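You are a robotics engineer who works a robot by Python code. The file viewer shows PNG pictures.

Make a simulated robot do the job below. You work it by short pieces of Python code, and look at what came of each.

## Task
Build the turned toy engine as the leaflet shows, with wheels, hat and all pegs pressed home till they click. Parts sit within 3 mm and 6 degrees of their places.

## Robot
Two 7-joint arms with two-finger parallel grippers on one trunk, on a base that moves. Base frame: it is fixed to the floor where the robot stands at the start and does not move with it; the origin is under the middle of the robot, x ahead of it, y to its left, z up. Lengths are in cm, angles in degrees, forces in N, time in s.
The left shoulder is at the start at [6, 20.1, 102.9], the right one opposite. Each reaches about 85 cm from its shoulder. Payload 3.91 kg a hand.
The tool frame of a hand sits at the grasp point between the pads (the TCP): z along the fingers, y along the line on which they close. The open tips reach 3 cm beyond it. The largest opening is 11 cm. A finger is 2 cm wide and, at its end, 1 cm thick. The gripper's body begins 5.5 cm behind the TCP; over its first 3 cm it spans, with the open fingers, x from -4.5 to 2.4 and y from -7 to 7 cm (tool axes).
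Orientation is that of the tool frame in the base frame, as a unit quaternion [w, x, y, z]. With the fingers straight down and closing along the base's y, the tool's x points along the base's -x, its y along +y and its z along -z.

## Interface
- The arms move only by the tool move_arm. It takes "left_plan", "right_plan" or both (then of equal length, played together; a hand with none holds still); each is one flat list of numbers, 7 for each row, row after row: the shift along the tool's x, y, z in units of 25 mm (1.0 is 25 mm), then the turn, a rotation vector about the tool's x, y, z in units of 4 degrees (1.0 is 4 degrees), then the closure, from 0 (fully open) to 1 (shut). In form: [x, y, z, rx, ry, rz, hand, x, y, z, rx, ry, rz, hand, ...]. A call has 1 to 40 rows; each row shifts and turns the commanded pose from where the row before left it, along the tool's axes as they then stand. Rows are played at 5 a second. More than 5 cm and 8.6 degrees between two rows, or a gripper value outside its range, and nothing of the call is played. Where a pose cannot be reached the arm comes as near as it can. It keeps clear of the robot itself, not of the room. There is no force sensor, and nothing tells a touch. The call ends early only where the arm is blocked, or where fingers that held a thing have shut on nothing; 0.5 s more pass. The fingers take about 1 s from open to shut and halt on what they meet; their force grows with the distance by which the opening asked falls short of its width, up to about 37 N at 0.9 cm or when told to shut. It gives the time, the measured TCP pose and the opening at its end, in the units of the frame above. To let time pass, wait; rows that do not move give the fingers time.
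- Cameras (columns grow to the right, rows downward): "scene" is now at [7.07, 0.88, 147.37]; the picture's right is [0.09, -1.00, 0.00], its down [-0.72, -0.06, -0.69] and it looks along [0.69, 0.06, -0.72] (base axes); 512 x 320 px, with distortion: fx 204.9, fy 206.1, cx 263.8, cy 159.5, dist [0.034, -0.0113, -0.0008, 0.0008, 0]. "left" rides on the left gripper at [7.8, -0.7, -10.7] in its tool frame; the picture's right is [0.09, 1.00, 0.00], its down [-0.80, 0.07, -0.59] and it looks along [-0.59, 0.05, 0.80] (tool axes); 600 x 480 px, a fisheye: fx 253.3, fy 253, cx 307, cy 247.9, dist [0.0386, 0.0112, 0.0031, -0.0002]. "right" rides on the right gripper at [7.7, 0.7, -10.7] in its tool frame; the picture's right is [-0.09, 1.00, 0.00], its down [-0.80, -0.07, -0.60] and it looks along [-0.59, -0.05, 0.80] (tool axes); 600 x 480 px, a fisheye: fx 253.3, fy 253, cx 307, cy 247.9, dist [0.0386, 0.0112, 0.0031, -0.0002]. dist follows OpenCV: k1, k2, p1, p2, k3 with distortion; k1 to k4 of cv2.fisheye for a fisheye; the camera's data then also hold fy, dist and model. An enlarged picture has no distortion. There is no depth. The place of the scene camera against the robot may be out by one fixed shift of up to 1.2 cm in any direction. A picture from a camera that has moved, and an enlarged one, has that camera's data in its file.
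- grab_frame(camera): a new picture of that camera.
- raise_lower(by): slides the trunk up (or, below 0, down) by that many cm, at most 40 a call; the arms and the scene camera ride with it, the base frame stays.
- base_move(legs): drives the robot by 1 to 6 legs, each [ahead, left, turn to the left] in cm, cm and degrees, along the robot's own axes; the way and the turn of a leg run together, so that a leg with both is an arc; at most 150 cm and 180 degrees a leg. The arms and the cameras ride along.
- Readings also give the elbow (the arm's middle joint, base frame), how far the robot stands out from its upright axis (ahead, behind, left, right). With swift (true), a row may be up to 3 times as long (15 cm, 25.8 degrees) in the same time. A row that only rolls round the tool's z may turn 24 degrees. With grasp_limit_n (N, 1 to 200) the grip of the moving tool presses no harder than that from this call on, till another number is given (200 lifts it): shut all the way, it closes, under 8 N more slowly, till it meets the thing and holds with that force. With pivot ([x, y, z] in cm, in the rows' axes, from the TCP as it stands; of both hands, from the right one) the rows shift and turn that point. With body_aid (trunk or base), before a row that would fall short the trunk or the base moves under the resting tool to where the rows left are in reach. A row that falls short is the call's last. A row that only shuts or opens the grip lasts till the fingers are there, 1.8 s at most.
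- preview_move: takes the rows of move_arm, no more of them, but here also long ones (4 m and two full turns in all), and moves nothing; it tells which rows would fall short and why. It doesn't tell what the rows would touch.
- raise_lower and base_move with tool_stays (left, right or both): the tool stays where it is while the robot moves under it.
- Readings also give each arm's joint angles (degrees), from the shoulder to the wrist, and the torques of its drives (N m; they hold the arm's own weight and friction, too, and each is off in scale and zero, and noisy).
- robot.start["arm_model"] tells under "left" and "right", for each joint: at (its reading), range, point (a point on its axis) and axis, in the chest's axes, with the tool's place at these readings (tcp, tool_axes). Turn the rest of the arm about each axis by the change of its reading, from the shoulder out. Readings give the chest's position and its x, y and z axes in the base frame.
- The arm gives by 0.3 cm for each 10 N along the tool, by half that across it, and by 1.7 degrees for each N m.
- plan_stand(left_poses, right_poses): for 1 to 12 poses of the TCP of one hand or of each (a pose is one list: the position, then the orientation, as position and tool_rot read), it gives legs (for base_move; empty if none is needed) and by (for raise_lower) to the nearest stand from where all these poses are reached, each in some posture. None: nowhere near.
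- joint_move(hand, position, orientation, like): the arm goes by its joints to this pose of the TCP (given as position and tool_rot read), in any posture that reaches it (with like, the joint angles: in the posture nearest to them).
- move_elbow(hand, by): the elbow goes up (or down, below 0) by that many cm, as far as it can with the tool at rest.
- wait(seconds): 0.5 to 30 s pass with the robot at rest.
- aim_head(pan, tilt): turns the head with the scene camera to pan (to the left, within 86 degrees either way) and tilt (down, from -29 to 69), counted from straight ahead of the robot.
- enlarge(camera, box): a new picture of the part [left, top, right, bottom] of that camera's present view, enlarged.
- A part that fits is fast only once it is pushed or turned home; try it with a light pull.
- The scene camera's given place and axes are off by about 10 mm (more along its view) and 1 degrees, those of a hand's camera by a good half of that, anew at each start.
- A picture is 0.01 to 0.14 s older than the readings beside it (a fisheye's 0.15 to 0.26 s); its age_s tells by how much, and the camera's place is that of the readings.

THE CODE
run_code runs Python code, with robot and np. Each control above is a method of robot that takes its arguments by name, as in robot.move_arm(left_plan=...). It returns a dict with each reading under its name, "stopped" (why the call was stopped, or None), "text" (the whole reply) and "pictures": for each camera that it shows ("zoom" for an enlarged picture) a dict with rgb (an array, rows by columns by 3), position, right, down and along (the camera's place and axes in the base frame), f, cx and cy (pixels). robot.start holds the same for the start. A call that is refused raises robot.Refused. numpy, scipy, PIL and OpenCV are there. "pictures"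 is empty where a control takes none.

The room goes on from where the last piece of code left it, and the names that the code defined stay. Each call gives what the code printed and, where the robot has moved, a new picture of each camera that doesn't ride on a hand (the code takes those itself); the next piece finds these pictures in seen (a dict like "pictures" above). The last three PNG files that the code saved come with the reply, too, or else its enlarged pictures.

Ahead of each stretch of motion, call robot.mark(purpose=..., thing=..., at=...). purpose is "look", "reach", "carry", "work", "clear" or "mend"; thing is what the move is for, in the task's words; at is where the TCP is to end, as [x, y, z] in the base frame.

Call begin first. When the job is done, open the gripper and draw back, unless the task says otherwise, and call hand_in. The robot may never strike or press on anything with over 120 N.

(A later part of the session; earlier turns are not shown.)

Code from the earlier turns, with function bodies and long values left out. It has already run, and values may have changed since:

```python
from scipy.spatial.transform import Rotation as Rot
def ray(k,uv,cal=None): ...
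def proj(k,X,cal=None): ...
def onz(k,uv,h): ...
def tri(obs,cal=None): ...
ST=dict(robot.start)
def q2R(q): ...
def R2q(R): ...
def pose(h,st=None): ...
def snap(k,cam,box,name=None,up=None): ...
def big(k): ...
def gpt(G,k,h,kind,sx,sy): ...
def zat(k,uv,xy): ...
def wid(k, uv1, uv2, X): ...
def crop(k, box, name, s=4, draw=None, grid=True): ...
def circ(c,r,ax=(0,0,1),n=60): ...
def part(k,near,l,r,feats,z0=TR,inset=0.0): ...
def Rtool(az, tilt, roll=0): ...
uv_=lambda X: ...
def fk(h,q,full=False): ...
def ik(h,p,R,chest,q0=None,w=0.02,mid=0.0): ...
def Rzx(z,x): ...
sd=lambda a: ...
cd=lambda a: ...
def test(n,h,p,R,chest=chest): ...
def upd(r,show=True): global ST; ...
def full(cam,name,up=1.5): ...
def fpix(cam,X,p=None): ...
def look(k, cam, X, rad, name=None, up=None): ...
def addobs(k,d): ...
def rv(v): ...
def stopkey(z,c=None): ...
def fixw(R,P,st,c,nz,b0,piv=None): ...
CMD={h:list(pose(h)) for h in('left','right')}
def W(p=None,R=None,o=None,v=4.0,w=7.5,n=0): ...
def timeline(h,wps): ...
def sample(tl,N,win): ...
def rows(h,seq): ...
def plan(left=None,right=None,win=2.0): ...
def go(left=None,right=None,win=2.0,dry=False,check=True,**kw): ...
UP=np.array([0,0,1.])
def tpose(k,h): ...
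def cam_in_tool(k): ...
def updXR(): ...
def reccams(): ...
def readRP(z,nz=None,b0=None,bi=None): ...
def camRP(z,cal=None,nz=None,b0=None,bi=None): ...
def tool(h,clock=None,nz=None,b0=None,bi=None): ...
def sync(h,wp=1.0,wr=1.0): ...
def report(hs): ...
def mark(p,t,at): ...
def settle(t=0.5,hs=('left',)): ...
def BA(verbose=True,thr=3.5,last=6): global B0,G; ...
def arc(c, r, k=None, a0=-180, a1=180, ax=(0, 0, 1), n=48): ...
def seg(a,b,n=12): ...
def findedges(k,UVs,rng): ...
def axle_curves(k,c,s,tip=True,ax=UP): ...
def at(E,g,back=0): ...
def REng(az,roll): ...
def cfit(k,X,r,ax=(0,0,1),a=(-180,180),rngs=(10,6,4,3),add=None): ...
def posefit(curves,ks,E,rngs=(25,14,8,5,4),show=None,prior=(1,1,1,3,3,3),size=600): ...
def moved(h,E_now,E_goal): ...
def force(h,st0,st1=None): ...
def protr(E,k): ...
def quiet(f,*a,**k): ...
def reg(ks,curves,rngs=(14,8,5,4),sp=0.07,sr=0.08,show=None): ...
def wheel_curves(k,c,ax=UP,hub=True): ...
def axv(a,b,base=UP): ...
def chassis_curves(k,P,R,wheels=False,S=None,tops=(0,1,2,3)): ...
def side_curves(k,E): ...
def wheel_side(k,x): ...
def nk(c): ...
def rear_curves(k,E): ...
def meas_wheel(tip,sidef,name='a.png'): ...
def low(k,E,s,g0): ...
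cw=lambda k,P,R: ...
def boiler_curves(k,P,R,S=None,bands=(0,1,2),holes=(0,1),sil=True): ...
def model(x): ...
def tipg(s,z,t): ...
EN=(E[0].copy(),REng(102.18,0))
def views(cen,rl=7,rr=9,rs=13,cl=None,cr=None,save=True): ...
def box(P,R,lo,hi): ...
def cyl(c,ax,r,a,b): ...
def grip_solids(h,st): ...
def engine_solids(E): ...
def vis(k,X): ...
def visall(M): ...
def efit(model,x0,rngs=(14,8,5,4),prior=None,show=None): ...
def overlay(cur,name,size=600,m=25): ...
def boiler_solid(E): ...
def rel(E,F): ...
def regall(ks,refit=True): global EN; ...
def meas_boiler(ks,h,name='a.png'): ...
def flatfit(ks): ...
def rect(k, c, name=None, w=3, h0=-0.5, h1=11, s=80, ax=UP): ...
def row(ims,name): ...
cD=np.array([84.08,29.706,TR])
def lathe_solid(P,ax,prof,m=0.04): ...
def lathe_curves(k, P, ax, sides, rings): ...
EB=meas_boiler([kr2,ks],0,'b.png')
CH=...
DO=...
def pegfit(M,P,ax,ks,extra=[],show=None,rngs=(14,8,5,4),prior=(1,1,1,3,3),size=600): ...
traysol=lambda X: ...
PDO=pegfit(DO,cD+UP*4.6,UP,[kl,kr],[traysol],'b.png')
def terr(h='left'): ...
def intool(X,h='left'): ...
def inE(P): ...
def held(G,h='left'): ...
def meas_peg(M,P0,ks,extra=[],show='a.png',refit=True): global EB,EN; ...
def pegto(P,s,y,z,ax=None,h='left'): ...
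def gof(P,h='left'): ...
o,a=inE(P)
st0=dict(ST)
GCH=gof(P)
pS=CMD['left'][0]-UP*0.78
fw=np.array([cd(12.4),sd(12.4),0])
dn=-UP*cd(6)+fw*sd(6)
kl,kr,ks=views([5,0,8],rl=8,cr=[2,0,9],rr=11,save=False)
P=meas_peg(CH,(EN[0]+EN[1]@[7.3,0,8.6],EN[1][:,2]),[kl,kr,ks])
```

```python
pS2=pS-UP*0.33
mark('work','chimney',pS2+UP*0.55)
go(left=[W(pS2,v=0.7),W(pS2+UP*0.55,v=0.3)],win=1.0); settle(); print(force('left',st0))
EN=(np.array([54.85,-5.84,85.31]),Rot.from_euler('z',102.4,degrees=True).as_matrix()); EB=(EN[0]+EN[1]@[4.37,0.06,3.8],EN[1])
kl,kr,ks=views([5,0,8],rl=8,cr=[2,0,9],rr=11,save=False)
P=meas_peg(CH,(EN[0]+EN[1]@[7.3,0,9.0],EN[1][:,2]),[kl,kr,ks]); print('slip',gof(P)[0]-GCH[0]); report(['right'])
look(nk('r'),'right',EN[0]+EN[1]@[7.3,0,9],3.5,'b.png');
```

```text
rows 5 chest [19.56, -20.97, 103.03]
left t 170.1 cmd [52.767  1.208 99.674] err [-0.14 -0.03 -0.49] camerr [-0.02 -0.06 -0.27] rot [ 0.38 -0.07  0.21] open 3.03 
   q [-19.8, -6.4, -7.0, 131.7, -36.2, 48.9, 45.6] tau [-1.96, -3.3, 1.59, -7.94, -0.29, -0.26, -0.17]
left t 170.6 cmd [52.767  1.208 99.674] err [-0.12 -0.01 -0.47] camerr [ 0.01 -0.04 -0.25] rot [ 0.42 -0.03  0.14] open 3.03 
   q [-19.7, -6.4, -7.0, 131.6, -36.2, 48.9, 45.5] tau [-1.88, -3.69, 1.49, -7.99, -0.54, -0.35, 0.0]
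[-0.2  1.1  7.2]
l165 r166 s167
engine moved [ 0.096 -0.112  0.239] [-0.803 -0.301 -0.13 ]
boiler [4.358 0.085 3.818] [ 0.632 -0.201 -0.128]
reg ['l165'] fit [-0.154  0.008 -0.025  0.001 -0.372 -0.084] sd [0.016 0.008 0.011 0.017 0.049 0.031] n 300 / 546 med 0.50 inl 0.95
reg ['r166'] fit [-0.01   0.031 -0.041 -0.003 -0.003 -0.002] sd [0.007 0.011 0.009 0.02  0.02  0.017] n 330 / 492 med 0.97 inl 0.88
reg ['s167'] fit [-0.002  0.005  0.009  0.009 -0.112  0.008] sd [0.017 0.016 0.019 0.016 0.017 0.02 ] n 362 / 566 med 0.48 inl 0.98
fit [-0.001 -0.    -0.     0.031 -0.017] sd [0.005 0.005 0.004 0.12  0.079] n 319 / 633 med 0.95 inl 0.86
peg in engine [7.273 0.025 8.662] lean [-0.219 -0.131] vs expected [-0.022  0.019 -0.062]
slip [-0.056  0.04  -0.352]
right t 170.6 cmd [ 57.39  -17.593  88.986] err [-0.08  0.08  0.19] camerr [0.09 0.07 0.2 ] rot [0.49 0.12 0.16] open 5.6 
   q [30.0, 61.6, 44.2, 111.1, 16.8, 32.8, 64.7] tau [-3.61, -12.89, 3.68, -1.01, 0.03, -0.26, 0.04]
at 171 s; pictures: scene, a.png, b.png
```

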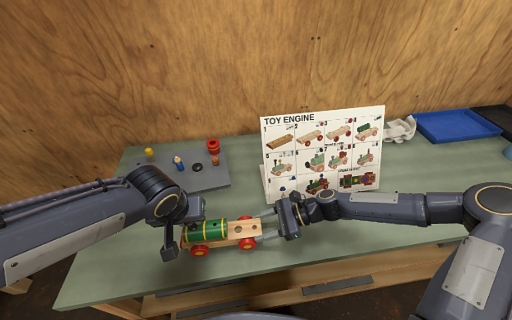

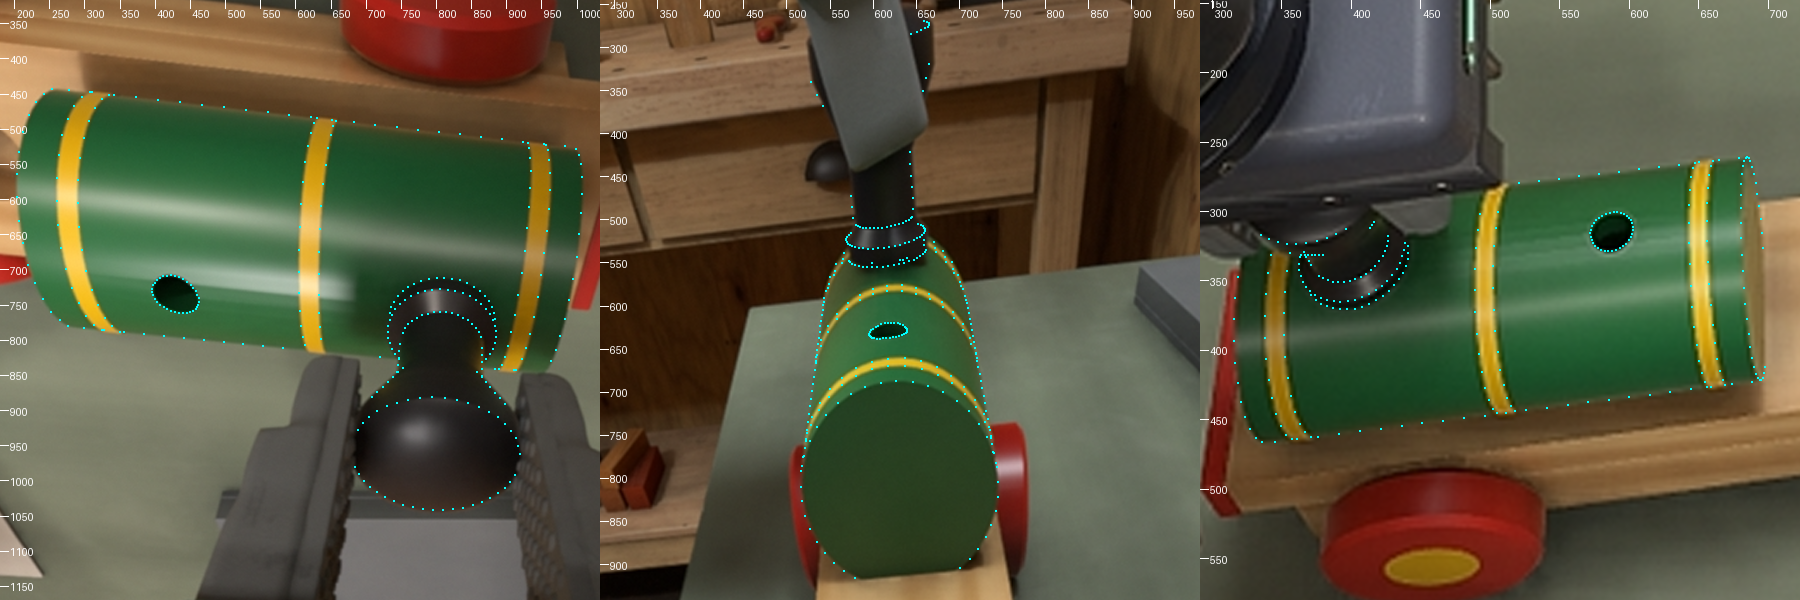

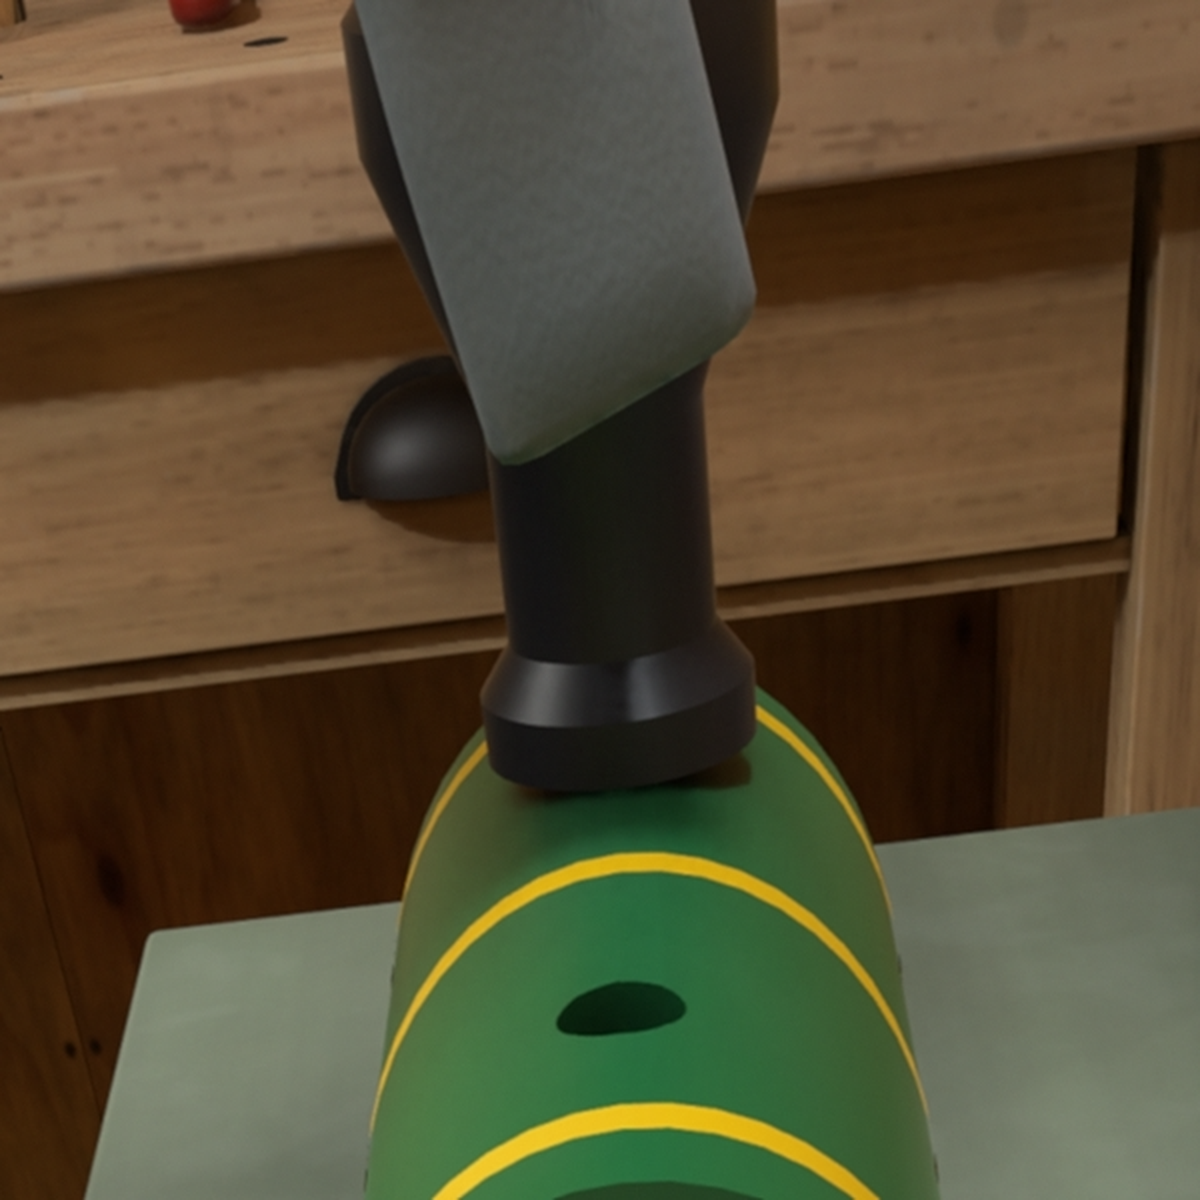

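```python
mark('clear','chimney',pS2+UP*3.6)
go(left=[W(pS2,n=1),W(o=4.2,n=1),W(n=2),W(pS2+UP*3.6,v=1.8)],win=1.0)
RD=Rtool(12.4,13); gD=PDO[0]+UP*0.92-RD[:,2]*2.55
mark('reach','dome',gD); e=np.array([-0.17,-0.05,0])
go(left=[W(gD+[-3,-3,4.6],RD,o=4.2),W(gD-e+UP*3,v=2.5),W(gD-e,o=3.9,v=1.1)]); settle()
kl=nk('l'); look(kl,'left',cD+UP*4,5,'a.png'); kr=nk('r'); look(kr,'right',cD+UP*5,6,'b.png')
P=pegfit(DO,*PDO,[kl,kr],[traysol]); print(P,P[0]-PDO[0],intool(P[0]+UP*0.92))
```

```text
rows 7 chest [19.51, -20.97, 103.04]
left t 172.3 cmd [ 52.767   1.208 102.724] err [-0.19 -0.05  0.2 ] camerr [-0.16  0.02  0.13] rot [-0.09 -0.01  0.08] open 4.23 
   q [-20.9, -9.8, -5.5, 127.2, -32.5, 56.5, 42.3] tau [-0.94, -0.63, 1.07, -5.88, -0.2, -0.3, -0.09]
rows 17 chest [19.72, -20.94, 102.86]
left t 176.7 cmd [83.666 29.579 93.924] err [-0.09 -0.05 -0.11] camerr [-0.08  0.03 -0.07] rot [ 0.11 -0.06 -0.19] open 3.94 
   q [19.0, 53.8, -17.2, 36.1, -0.2, 68.9, -16.4] tau [-6.55, -18.41, -0.45, -6.42, -0.03, -0.3, 0.02]
left t 177.2 cmd [83.666 29.579 93.924] err [-0.09 -0.06 -0.13] camerr [-0.08  0.03 -0.08] rot [ 0.1  -0.04 -0.2 ] open 3.94 
   q [19.0, 53.8, -17.2, 36.1, -0.2, 68.9, -16.4] tau [-6.61, -18.07, -0.53, -6.79, 0.0, -0.21, -0.01]
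fit [ 0.001  0.001 -0.001 -0.075  0.009] sd [0.01  0.004 0.019 0.169 0.281] n 122 / 204 med 0.54 inl 0.95
(array([84.161, 29.704, 90.334]), array([0.001, 0.004, 1.   ])) [ 0.105  0.052 -0.186] [ 0.019 -0.027  2.651]
at 177 s; pictures: scene, a.png, b.png
```

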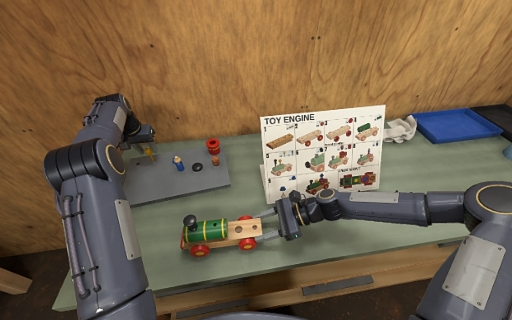

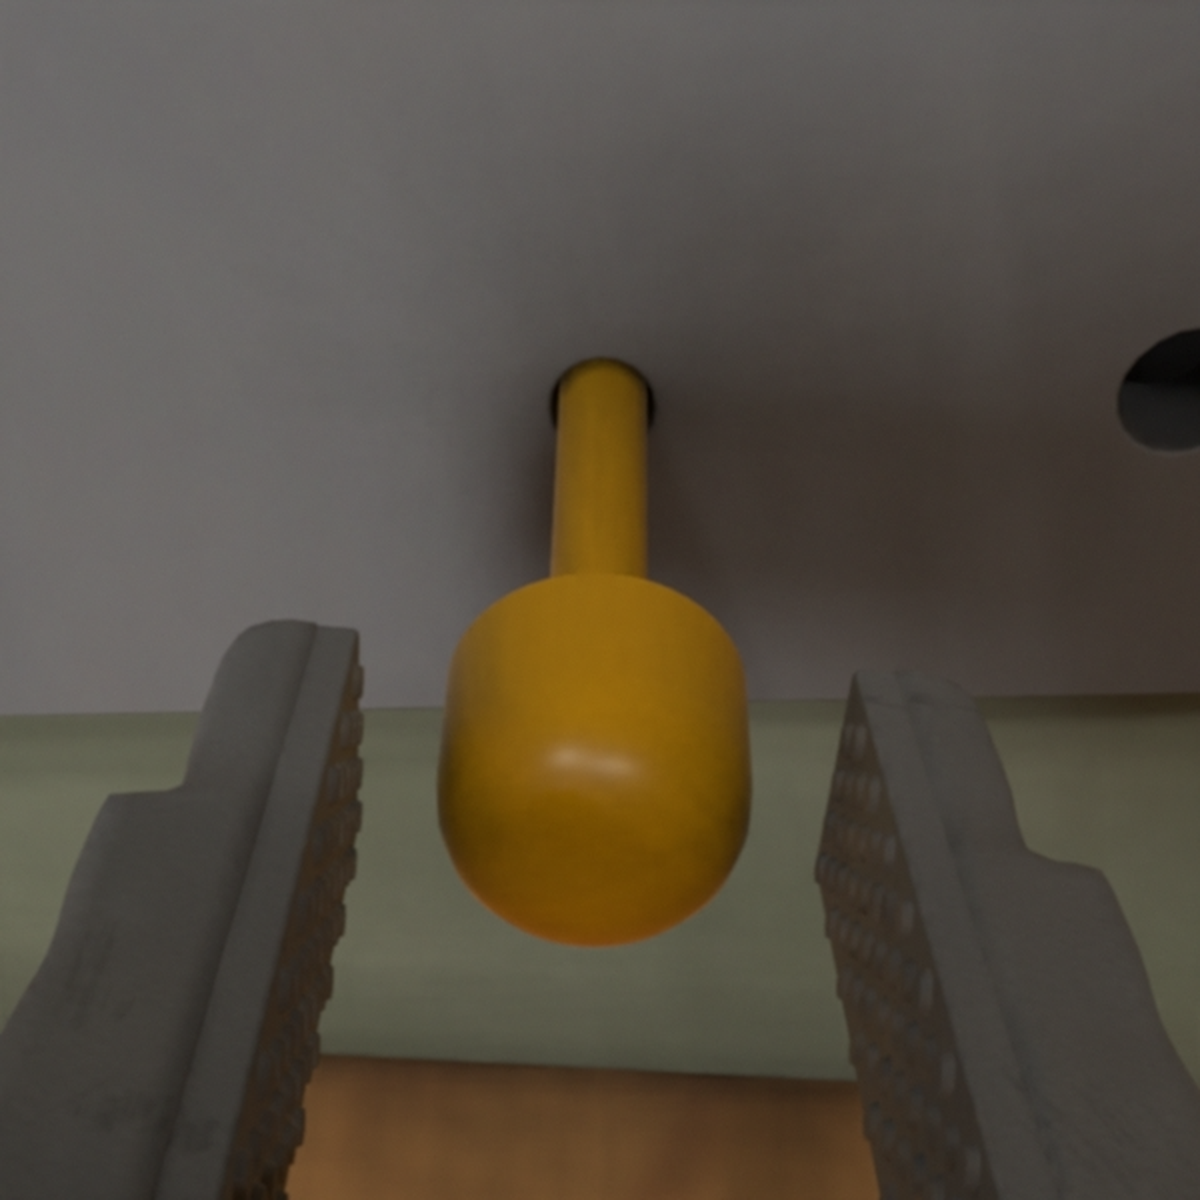

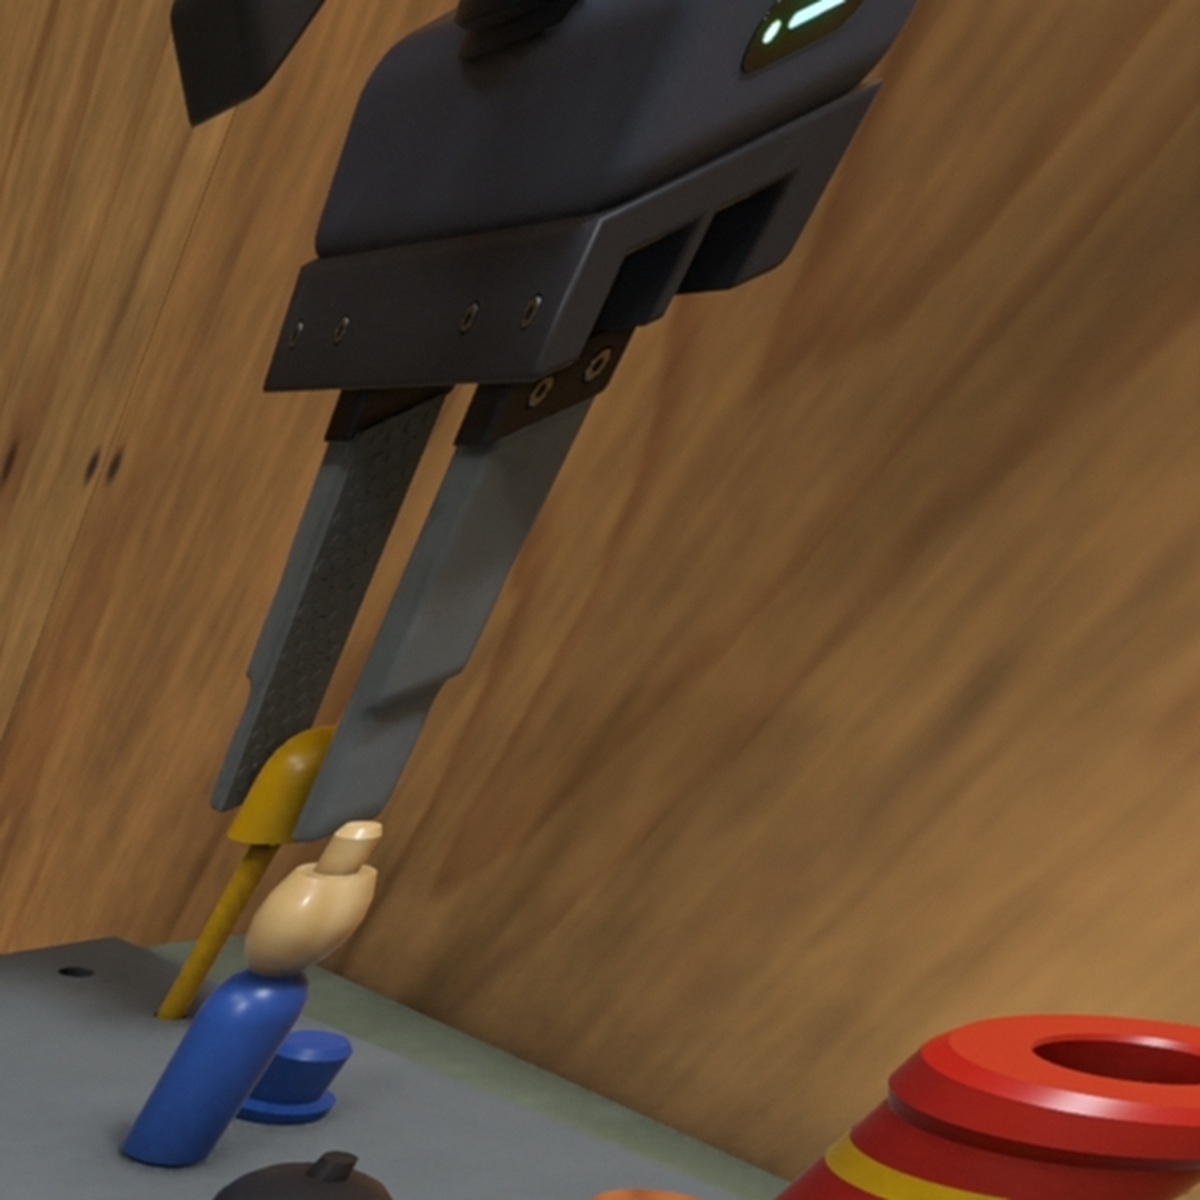

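```python
go(left=[W(o=0)],win=0.9)
kl=nk('l'); look(kl,'left',cD+UP*4,5); kr=nk('r'); look(kr,'right',cD+UP*5,6)
P=pegfit(DO,*P,[kl,kr],[traysol]); GDO=gof(P); print(P,GDO)
assert 2.2<ST['left_opening']<2.7 if 'left_opening' in ST else True
EN=(np.array([54.85,-5.84,85.31]),Rot.from_euler('z',102.4,degrees=True).as_matrix()); EB=(EN[0]+EN[1]@[4.37,0.06,3.8],EN[1])
p0=CMD['left'][0]; pH,RH=pegto((P[0],UP),1.48,0.05,15.3)
mark('carry','dome',pH-UP*6.7)
go(left=[W(p0+UP*3.0,v=1.0),W(p0+[-4,-2.5,5.5],v=3),W(pH+[5,2.5,1.5],RH),W(pH+UP*0.9,v=2.5),W(pH,v=0.7)]); settle()
kl,kr,ks=views([2,0,10],rl=9,cr=[0,0,9],rr=11,save=False)
chs=lambda:[lathe_solid(EN[0]+EN[1]@[7.3,0,8.63],EN[1][:,2],CH['prof'],-0.08)]
P=meas_peg(DO,held(GDO),[kl,kr,ks],chs()); o,a=inE(P); print('tip',o-6*a,'hole',(EB[0]+EB[1]@[-2.9,0,4.8]-EN[0])@EN[1])
row([rect(k,P[0],w=1.5,h0=-8,h1=1,s=100,ax=P[1]) for k in(kl,kr,ks)],'b.png')
```

```text
rows 1 chest [19.72, -20.94, 102.86]
left t 178.2 cmd [83.666 29.579 93.924] err [-0.03 -0.04  0.01] camerr [-0.08 -0.03  0.08] rot [ 0.07  0.08 -0.1 ] open 2.44 
   q [19.0, 53.9, -17.2, 35.9, -0.2, 69.2, -16.4] tau [-6.29, -18.29, -0.42, -6.88, 0.04, -0.26, -0.07]
fit [-0.     0.002  0.003 -0.029  0.185] sd [0.008 0.005 0.015 0.149 0.296] n 116 / 204 med 1.52 inl 0.72
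(array([84.002, 29.636, 90.685]), array([-0.053, -0.016,  0.998])) (array([ 0.327, -0.006,  3.333]), array([-0.17 , -0.003, -0.985]))
rows 20 chest [19.61, -21.13, 102.88]
left t 183.1 cmd [ 54.147  -4.462 103.849] err [-0.01 -0.13  0.13] camerr [-0.03 -0.14  0.08] rot [ 0.16  0.02 -0.17] open 2.44 
   q [-35.4, -1.1, -9.5, 120.9, -30.1, 61.7, 51.0] tau [-1.49, -2.45, 0.73, -6.01, -0.24, -0.23, -0.06]
left t 183.6 cmd [ 54.147  -4.462 103.849] err [-0.01 -0.13  0.13] camerr [-0.04 -0.14  0.08] rot [ 0.17  0.03 -0.17] open 2.44 
   q [-35.4, -1.1, -9.5, 120.9, -30.1, 61.8, 51.0] tau [-2.0, -2.37, 1.05, -6.37, -0.19, -0.17, -0.02]
l173 r174 s175
engine moved [-0.063 -0.08  -0.11 ] [-0.329  0.563 -0.236]
boiler [4.348 0.111 3.855] [ 1.037 -0.437 -0.21 ]
reg ['l173'] fit [-0.008  0.054 -0.028 -0.015 -0.011  0.006] sd [0.011 0.014 0.009 0.033 0.024 0.017] n 342 / 546 med 0.52 inl 0.95
reg ['r174'] fit [-0.107  0.099 -0.091 -0.228 -0.002 -0.078] sd [0.012 0.01  0.028 0.078 0.02  0.038] n 287 / 492 med 0.65 inl 0.93
reg ['s175'] fit [ 0.069 -0.005 -0.044 -0.042  0.004  0.047] sd [0.027 0.019 0.029 0.022 0.021 0.033] n 385 / 566 med 0.48 inl 0.94
fit [ 0.002 -0.001 -0.019 -0.007 -0.028] sd [0.005 0.007 0.003 0.106 0.106] n 229 / 306 med 0.99 inl 0.91
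peg in engine [ 1.343 -0.054 15.192] lean [-0.879 -0.347] vs expected [ 0.068  0.073 -0.232]
tip [ 1.435 -0.018  9.192] hole [1.411 0.035 8.632]
at 184 s; pictures: scene, a.png, b.png
```

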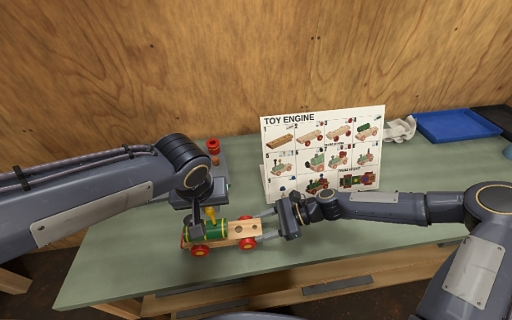

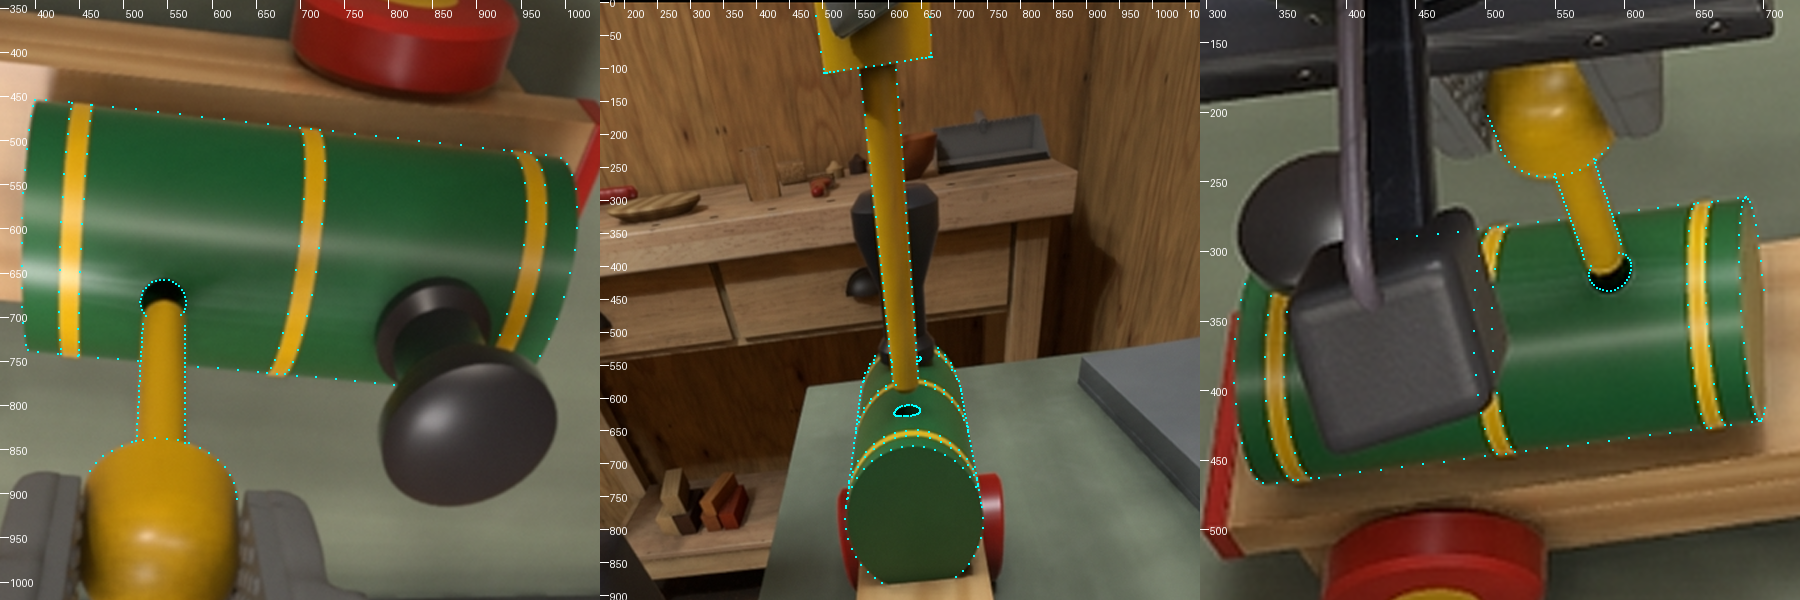

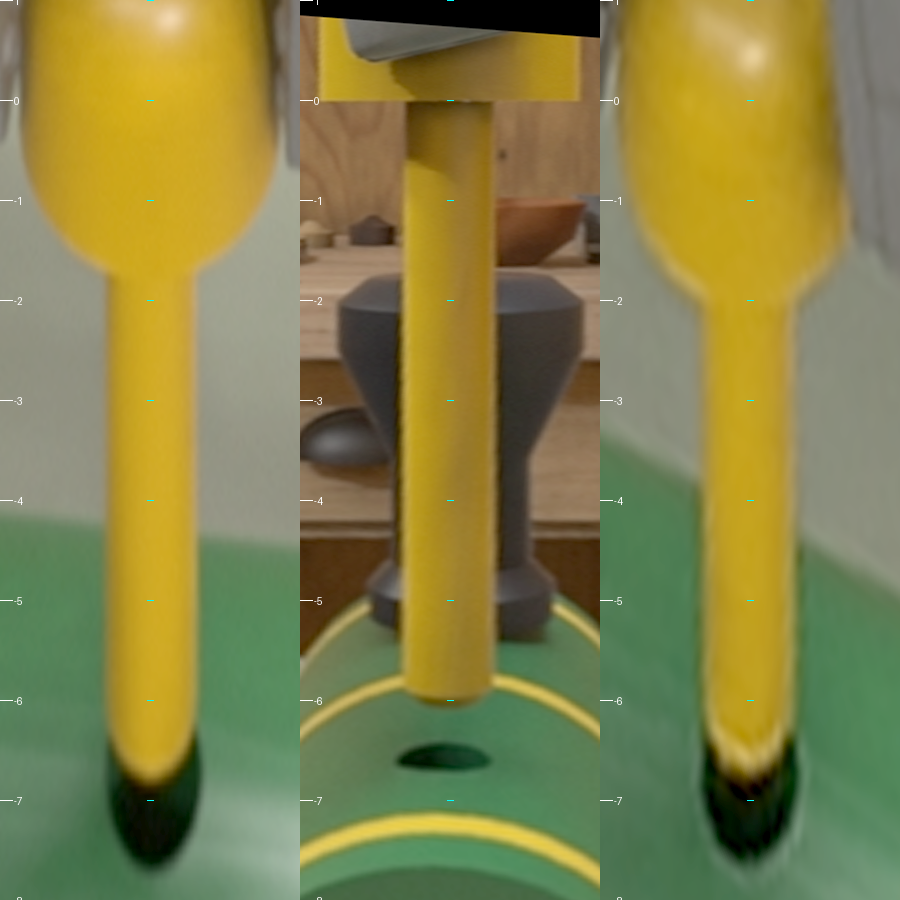

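```python
st0=dict(ST); GDO=gof(P); p0=CMD['left'][0].copy(); ex=np.array([cd(102.3),sd(102.3),0]); ey=np.cross(UP,ex)
go(left=[W(p0+ey*0.04-UP*1.3,v=0.45),W(p0+ex*0.05-ey*0.02-UP*4.9,v=0.9),W(p0+ex*0.05-ey*0.02-UP*5.95,v=0.4)],win=1.5); settle(); print(force('left',st0))
kl,kr,ks=views([2,0,8],rl=8,cr=[0,0,9],rr=11,save=False)
P=meas_peg(DO,held(GDO),[kl,kr,ks],chs()); print(gof(P),GDO)
```

```text
rows 12 chest [19.63, -21.14, 102.88]
left t 186.3 cmd [54.156 -4.409 97.899] err [-0.08  0.12 -0.04] camerr [ 0.01 -0.02  0.03] rot [-0.2  -0.32 -0.15] open 2.44 
   q [-32.5, 4.1, -11.7, 128.5, -34.4, 48.1, 54.6] tau [-1.56, -3.16, 0.36, -3.88, -0.26, 0.49, -0.02]
left t 186.8 cmd [54.156 -4.409 97.899] err [-0.1   0.13 -0.06] camerr [ 0.   -0.02  0.02] rot [-0.19 -0.31 -0.17] open 2.44 
   q [-32.5, 4.1, -11.7, 128.6, -34.4, 48.1, 54.6] tau [-1.57, -2.93, 0.44, -4.05, -0.15, 0.56, -0.09]
[-3.   2.  -1.9]
l176 r177 s178
engine moved [ 0.034 -0.106  0.185] [-0.266 -0.56  -0.027]
boiler [4.437 0.062 3.785] [ 0.475 -0.017 -0.208]
reg ['l176'] fit [-0.131  0.001 -0.016  0.11  -0.288 -0.18 ] sd [0.021 0.011 0.013 0.035 0.065 0.027] n 227 / 546 med 0.49 inl 0.98
reg ['r177'] fit [-0.001 -0.003  0.008  0.008  0.    -0.078] sd [0.009 0.008 0.009 0.023 0.019 0.03 ] n 285 / 492 med 0.54 inl 0.94
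reg ['s178'] fit [-0.001  0.     0.009  0.068 -0.123 -0.187] sd [0.017 0.017 0.021 0.021 0.018 0.032] n 260 / 566 med 0.09 inl 0.96
fit [ 0.001  0.001 -0.001  0.001  0.041] sd [0.012 0.007 0.011 0.65  0.612] n 73 / 306 med 0.32 inl 0.88
peg in engine [1.537 0.038 9.065] lean [ 0.603 -0.655] vs expected [-0.089 -0.021  0.053]
(array([ 0.323, -0.009,  3.532]), array([-0.236,  0.007, -0.972])) (array([ 0.298, -0.001,  3.551]), array([-0.225, -0.003, -0.974]))
at 187 s; pictures: scene, a.png
```

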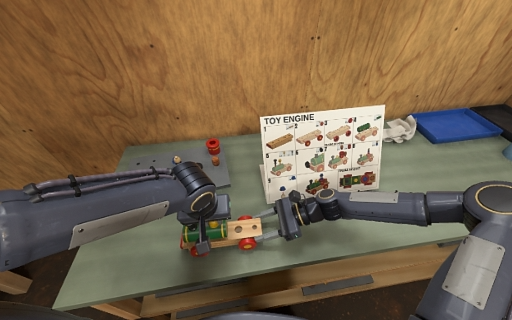

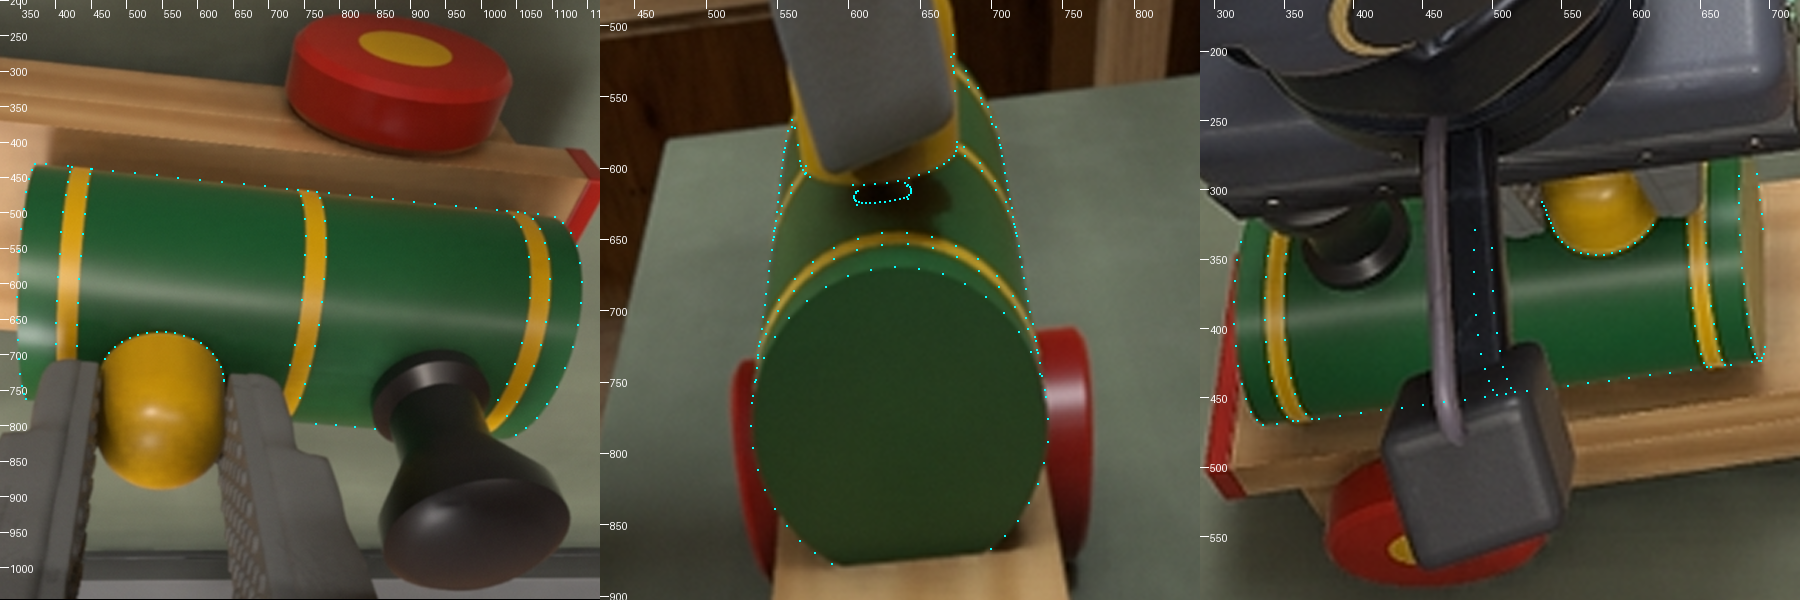

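```python
pS=CMD['left'][0]-UP*0.58; dn=-UP*cd(5)+fw*sd(5)
mark('work','dome',pS)
go(left=[W(pS,v=0.4),W(pS+dn*1.6,v=0.45)],win=1.0); print(force('left',st0))
kl,kr,ks=views([2,0,8],rl=8,cr=[1.5,0,9],rr=3.5,save=False); big(kr).save('b.png')
P1=pegfit(DO,*held(GDO),[kl],prior=(1,1,1,.1,.1)); print('slip',gof(P1)[0]-GDO[0])
```

```text
rows 7 chest [19.56, -21.09, 102.91]
left t 188.4 cmd [54.292 -4.379 95.725] err [-0.06 -0.1   1.13] camerr [-0.31 -0.05  1.16] rot [ 0.13 -0.48 -0.3 ] open 2.45 
   q [-32.0, 5.8, -12.0, 129.3, -35.6, 45.7, 55.6] tau [0.9, 4.21, -1.79, 2.6, 0.43, 0.22, 0.06]
[  2.7  -0.3 -33.7]
l179 r180 s181
fit [ 0.003  0.002 -0.004  0.022  0.008] sd [0.062 0.022 0.091 0.105 0.101] n 29 / 102 med 0.07 inl 0.93
slip [ 0.024 -0.013 -0.318]
at 188 s; pictures: scene, b.png
```

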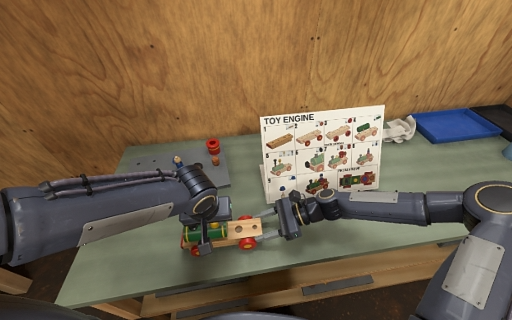

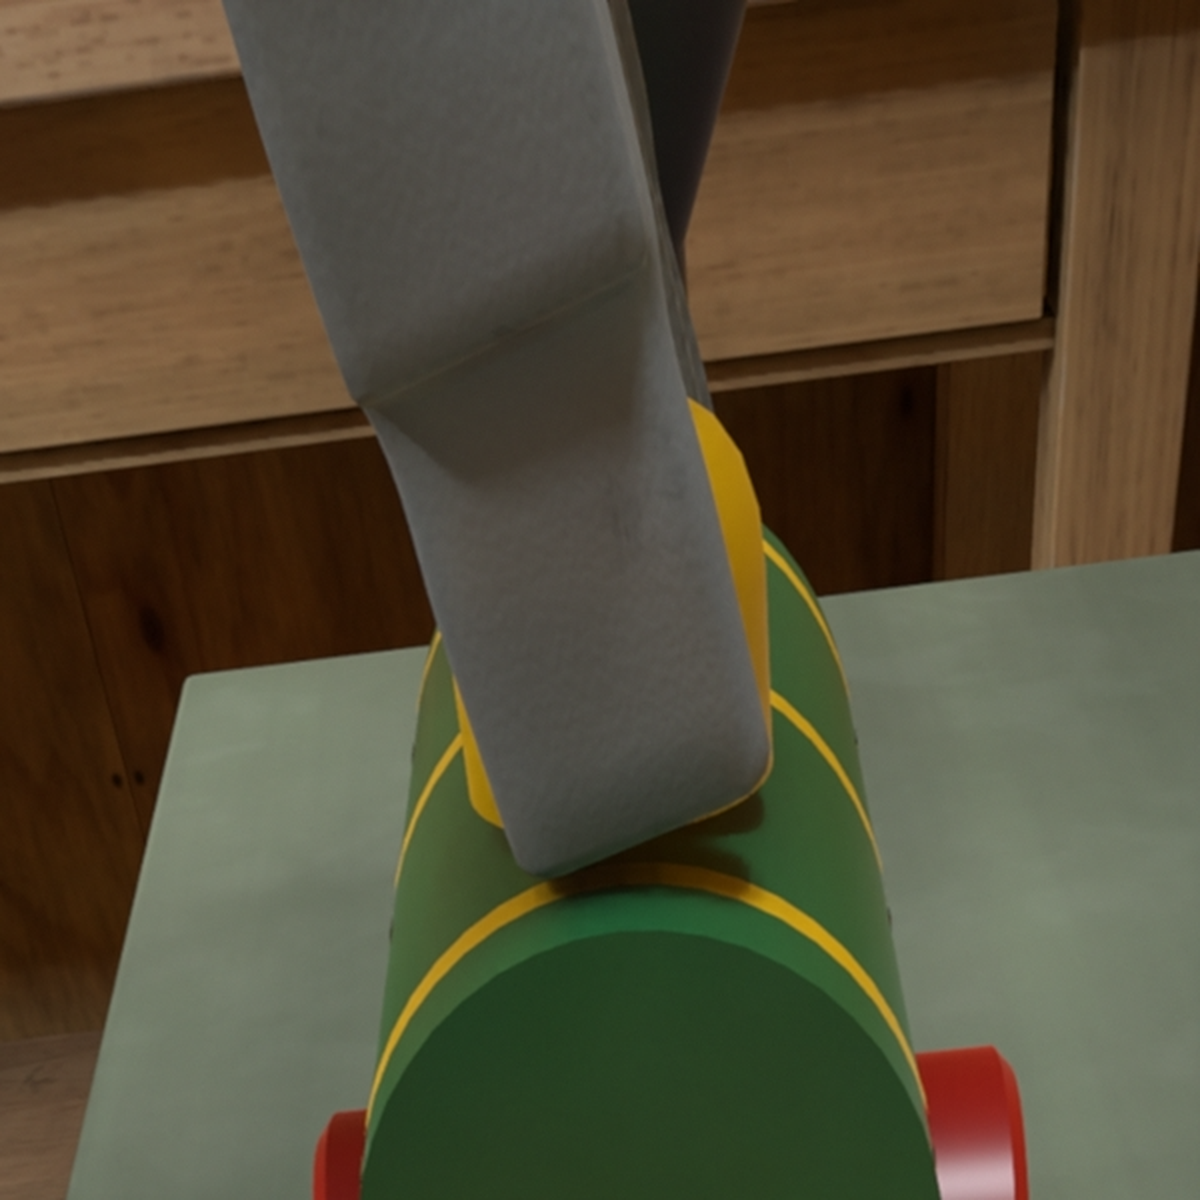

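```python
pS2=pS-UP*0.36
mark('work','dome',pS2+UP*0.55)
go(left=[W(pS2,v=0.7),W(pS2+UP*0.55,v=0.3)],win=1.0); settle(hs=('left','right')); print(force('left',st0))
kl,kr,ks=views([2,0,8],rl=8,cr=[0,0,9],rr=11,save=False)
P=meas_peg(DO,held(gof(P1)) if 0 else (EN[0]+EN[1]@[1.5,0,8.8],UP),[kl,kr,ks],chs()); print('slip',gof(P)[0]-GDO[0])
look(nk('r'),'right',EN[0]+EN[1]@[1.5,0,9],3.5,'b.png');
```

```text
rows 5 chest [19.65, -21.06, 102.85]
left t 189.7 cmd [54.156 -4.409 97.509] err [0.11 0.09 0.02] camerr [-0.07 -0.08  0.11] rot [-0.16  0.18 -0.18] open 2.44 
   q [-32.0, 4.8, -11.7, 128.4, -34.1, 47.7, 54.2] tau [-2.14, -2.91, 0.76, -5.84, -0.6, 0.16, -0.03]
left t 190.2 cmd [54.156 -4.409 97.509] err [0.13 0.07 0.03] camerr [-0.04 -0.1   0.12] rot [-0.09  0.2  -0.22] open 2.44 
   q [-32.0, 4.8, -11.7, 128.3, -34.2, 47.8, 54.2] tau [-2.04, -3.31, 0.44, -5.72, -0.53, -0.06, -0.04]
right t 190.2 cmd [ 57.39  -17.593  88.986] err [0.13 0.06 0.25] camerr [ 0.14 -0.06  0.14] rot [-0.04  0.03  0.03] open 5.6 
   q [29.6, 61.1, 43.9, 111.2, 16.8, 32.7, 65.2] tau [-4.16, -12.69, 4.49, -0.74, 0.27, 0.19, -0.03]
[ 0.6  1.8 -0.7]
l182 r183 s184
engine moved [ 0.016  0.171 -0.175] [0.682 0.397 0.106]
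boiler [ 4.422 -0.149  3.812] [-4.226 -0.092  0.152]
reg ['l182'] fit [ 0.031  0.212 -0.091 -0.326  0.011 -0.006] sd [0.009 0.012 0.008 0.041 0.028 0.018] n 250 / 546 med 0.50 inl 0.96
reg ['r183'] fit [-0.099  0.072 -0.136 -0.014 -0.001 -0.007] sd [0.008 0.011 0.015 0.04  0.02  0.021] n 205 / 492 med 0.54 inl 0.94
reg ['s184'] fit [ 0.021  0.006 -0.048 -0.029 -0.013  0.046] sd [0.041 0.021 0.034 0.024 0.036 0.037] n 300 / 566 med 0.49 inl 0.93
fit [ 0.008  0.005 -0.002 -0.42   0.406] sd [0.015 0.014 0.017 1.238 0.957] n 56 / 306 med 0.42 inl 0.89
peg in engine [ 1.523 -0.048  9.25 ] lean [ 0.891 -0.328] vs expected [-0.04   0.097  0.263]
slip [-0.064 -0.012 -0.453]
at 190 s; pictures: scene, a.png, b.png
```

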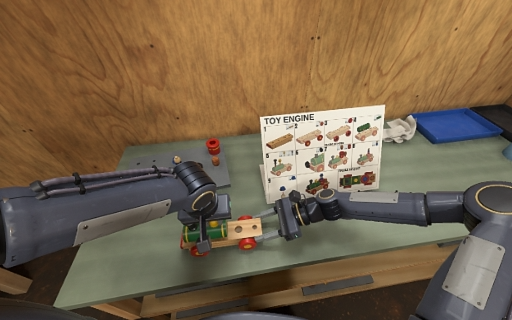

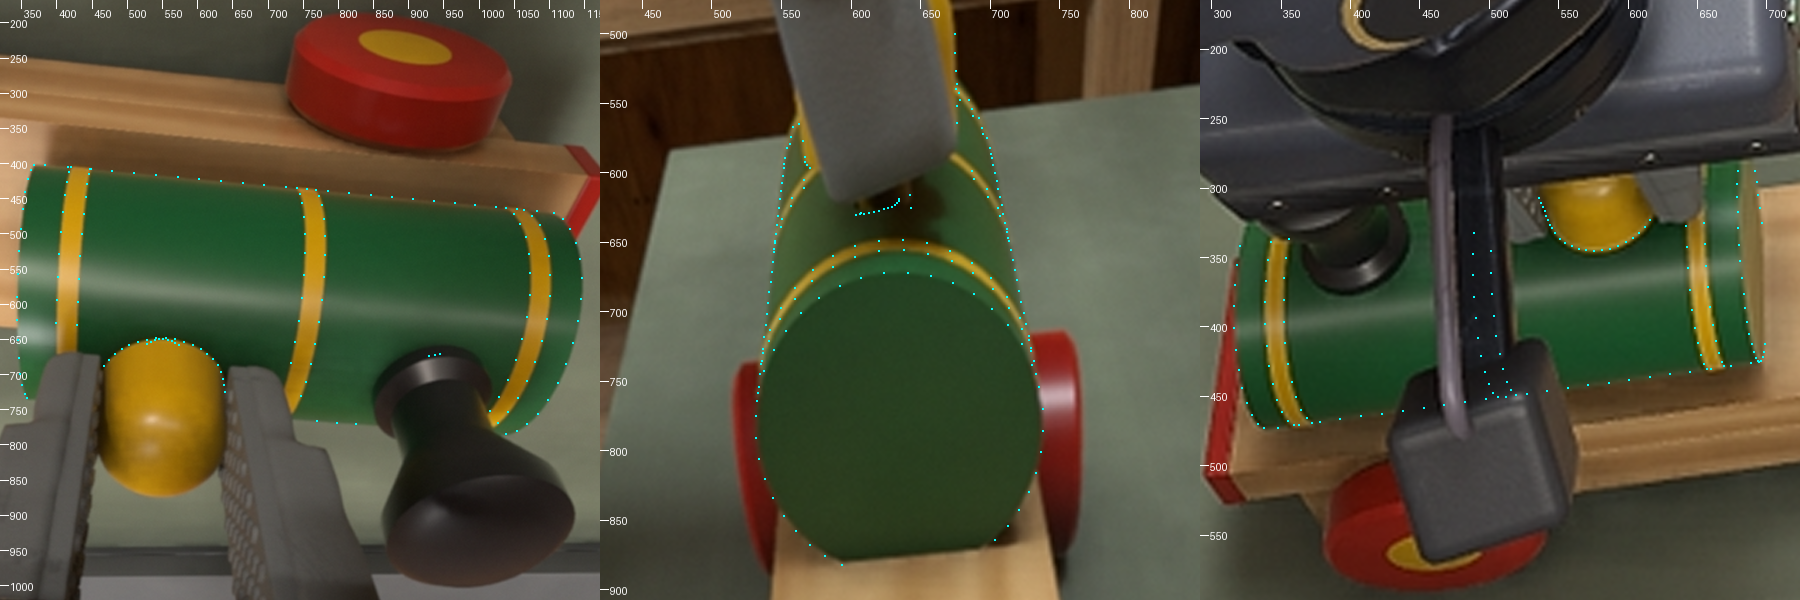

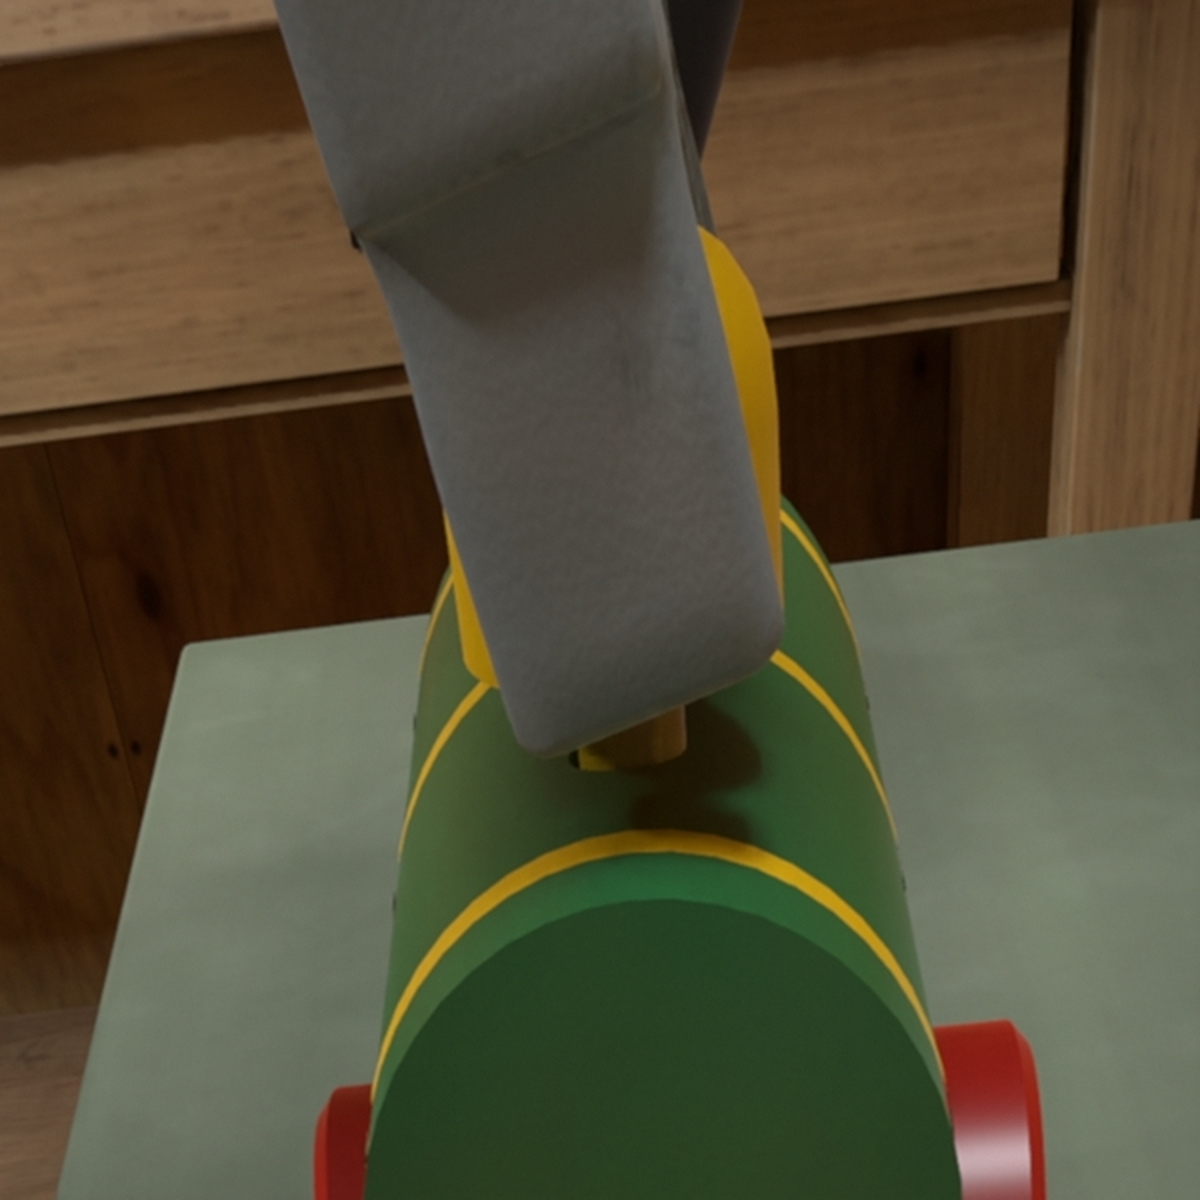

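```python
pF=CMD['left'][0].copy()
mark('work','dome',pS2)
go(left=[W(pF+UP*5.75+ey*0.03,v=1.3)],win=1.5); settle()
EN=(np.array([54.92,-5.86,85.3]),Rot.from_euler('z',102.3,degrees=True).as_matrix()); EB=(EN[0]+EN[1]@[4.4,0.03,3.8],EN[1])
kl,kr,ks=views([2,0,10],rl=9,cr=[0,0,9],rr=11,save=False)
P=meas_peg(DO,held((GDO[0]+[-0.07,0,-0.4],GDO[1])),[kl,kr,ks],chs()); o,a=inE(P); print('tip',o-6*a,'hole',(EB[0]+EB[1]@[-2.9,0,4.8]-EN[0])@EN[1],P[1])
row([rect(k,P[0],w=1.5,h0=-8,h1=1,s=100,ax=P[1]) for k in(kl,kr,ks)],'b.png')
```

```text
rows 6 chest [19.65, -21.05, 102.85]
left t 191.9 cmd [ 54.126  -4.416 103.259] err [-0.1   0.06 -0.09] camerr [-0.16  0.04 -0.15] rot [ 0.17 -0.09 -0.15] open 2.44 
   q [-34.1, -0.9, -9.0, 122.1, -30.6, 60.2, 51.1] tau [-1.35, -1.95, 1.06, -6.47, -0.18, -0.11, -0.1]
left t 192.4 cmd [ 54.126  -4.416 103.259] err [-0.21  0.11 -0.03] camerr [-0.07  0.14  0.08] rot [ 0.08  0.06 -0.12] open 2.44 
   q [-34.1, -0.8, -9.0, 121.9, -30.5, 60.2, 51.0] tau [-1.89, -2.19, 1.14, -5.89, -0.23, -0.18, -0.02]
l186 r187 s188
engine moved [ 0.058 -0.011 -0.031] [-0.387  0.013  0.305]
boiler [4.458 0.048 3.79 ] [ 0.707 -0.111 -0.517]
reg ['l186'] fit [-0.003 -0.052 -0.098 -0.004 -0.061  0.128] sd [0.014 0.009 0.01  0.019 0.034 0.022] n 336 / 546 med 0.50 inl 0.95
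reg ['r187'] fit [-0.002  0.086 -0.1    0.004 -0.     0.193] sd [0.01  0.01  0.01  0.021 0.019 0.03 ] n 304 / 492 med 0.58 inl 0.91
reg ['s188'] fit [ 0.006 -0.008  0.003 -0.038 -0.074  0.186] sd [0.02  0.023 0.016 0.024 0.019 0.028] n 359 / 566 med 0.48 inl 0.93
fit [ 0.     0.002  0.001  0.035 -0.034] sd [0.005 0.007 0.004 0.104 0.091] n 220 / 306 med 0.91 inl 0.88
peg in engine [ 1.636 -0.079 14.928] lean [ 0.019 -0.898] vs expected [ 0.007 -0.036 -0.024]
tip [1.634 0.015 8.928] hole [1.549 0.015 8.584] [0.009 0.003 1.   ]
at 192 s; pictures: scene, a.png, b.png
```

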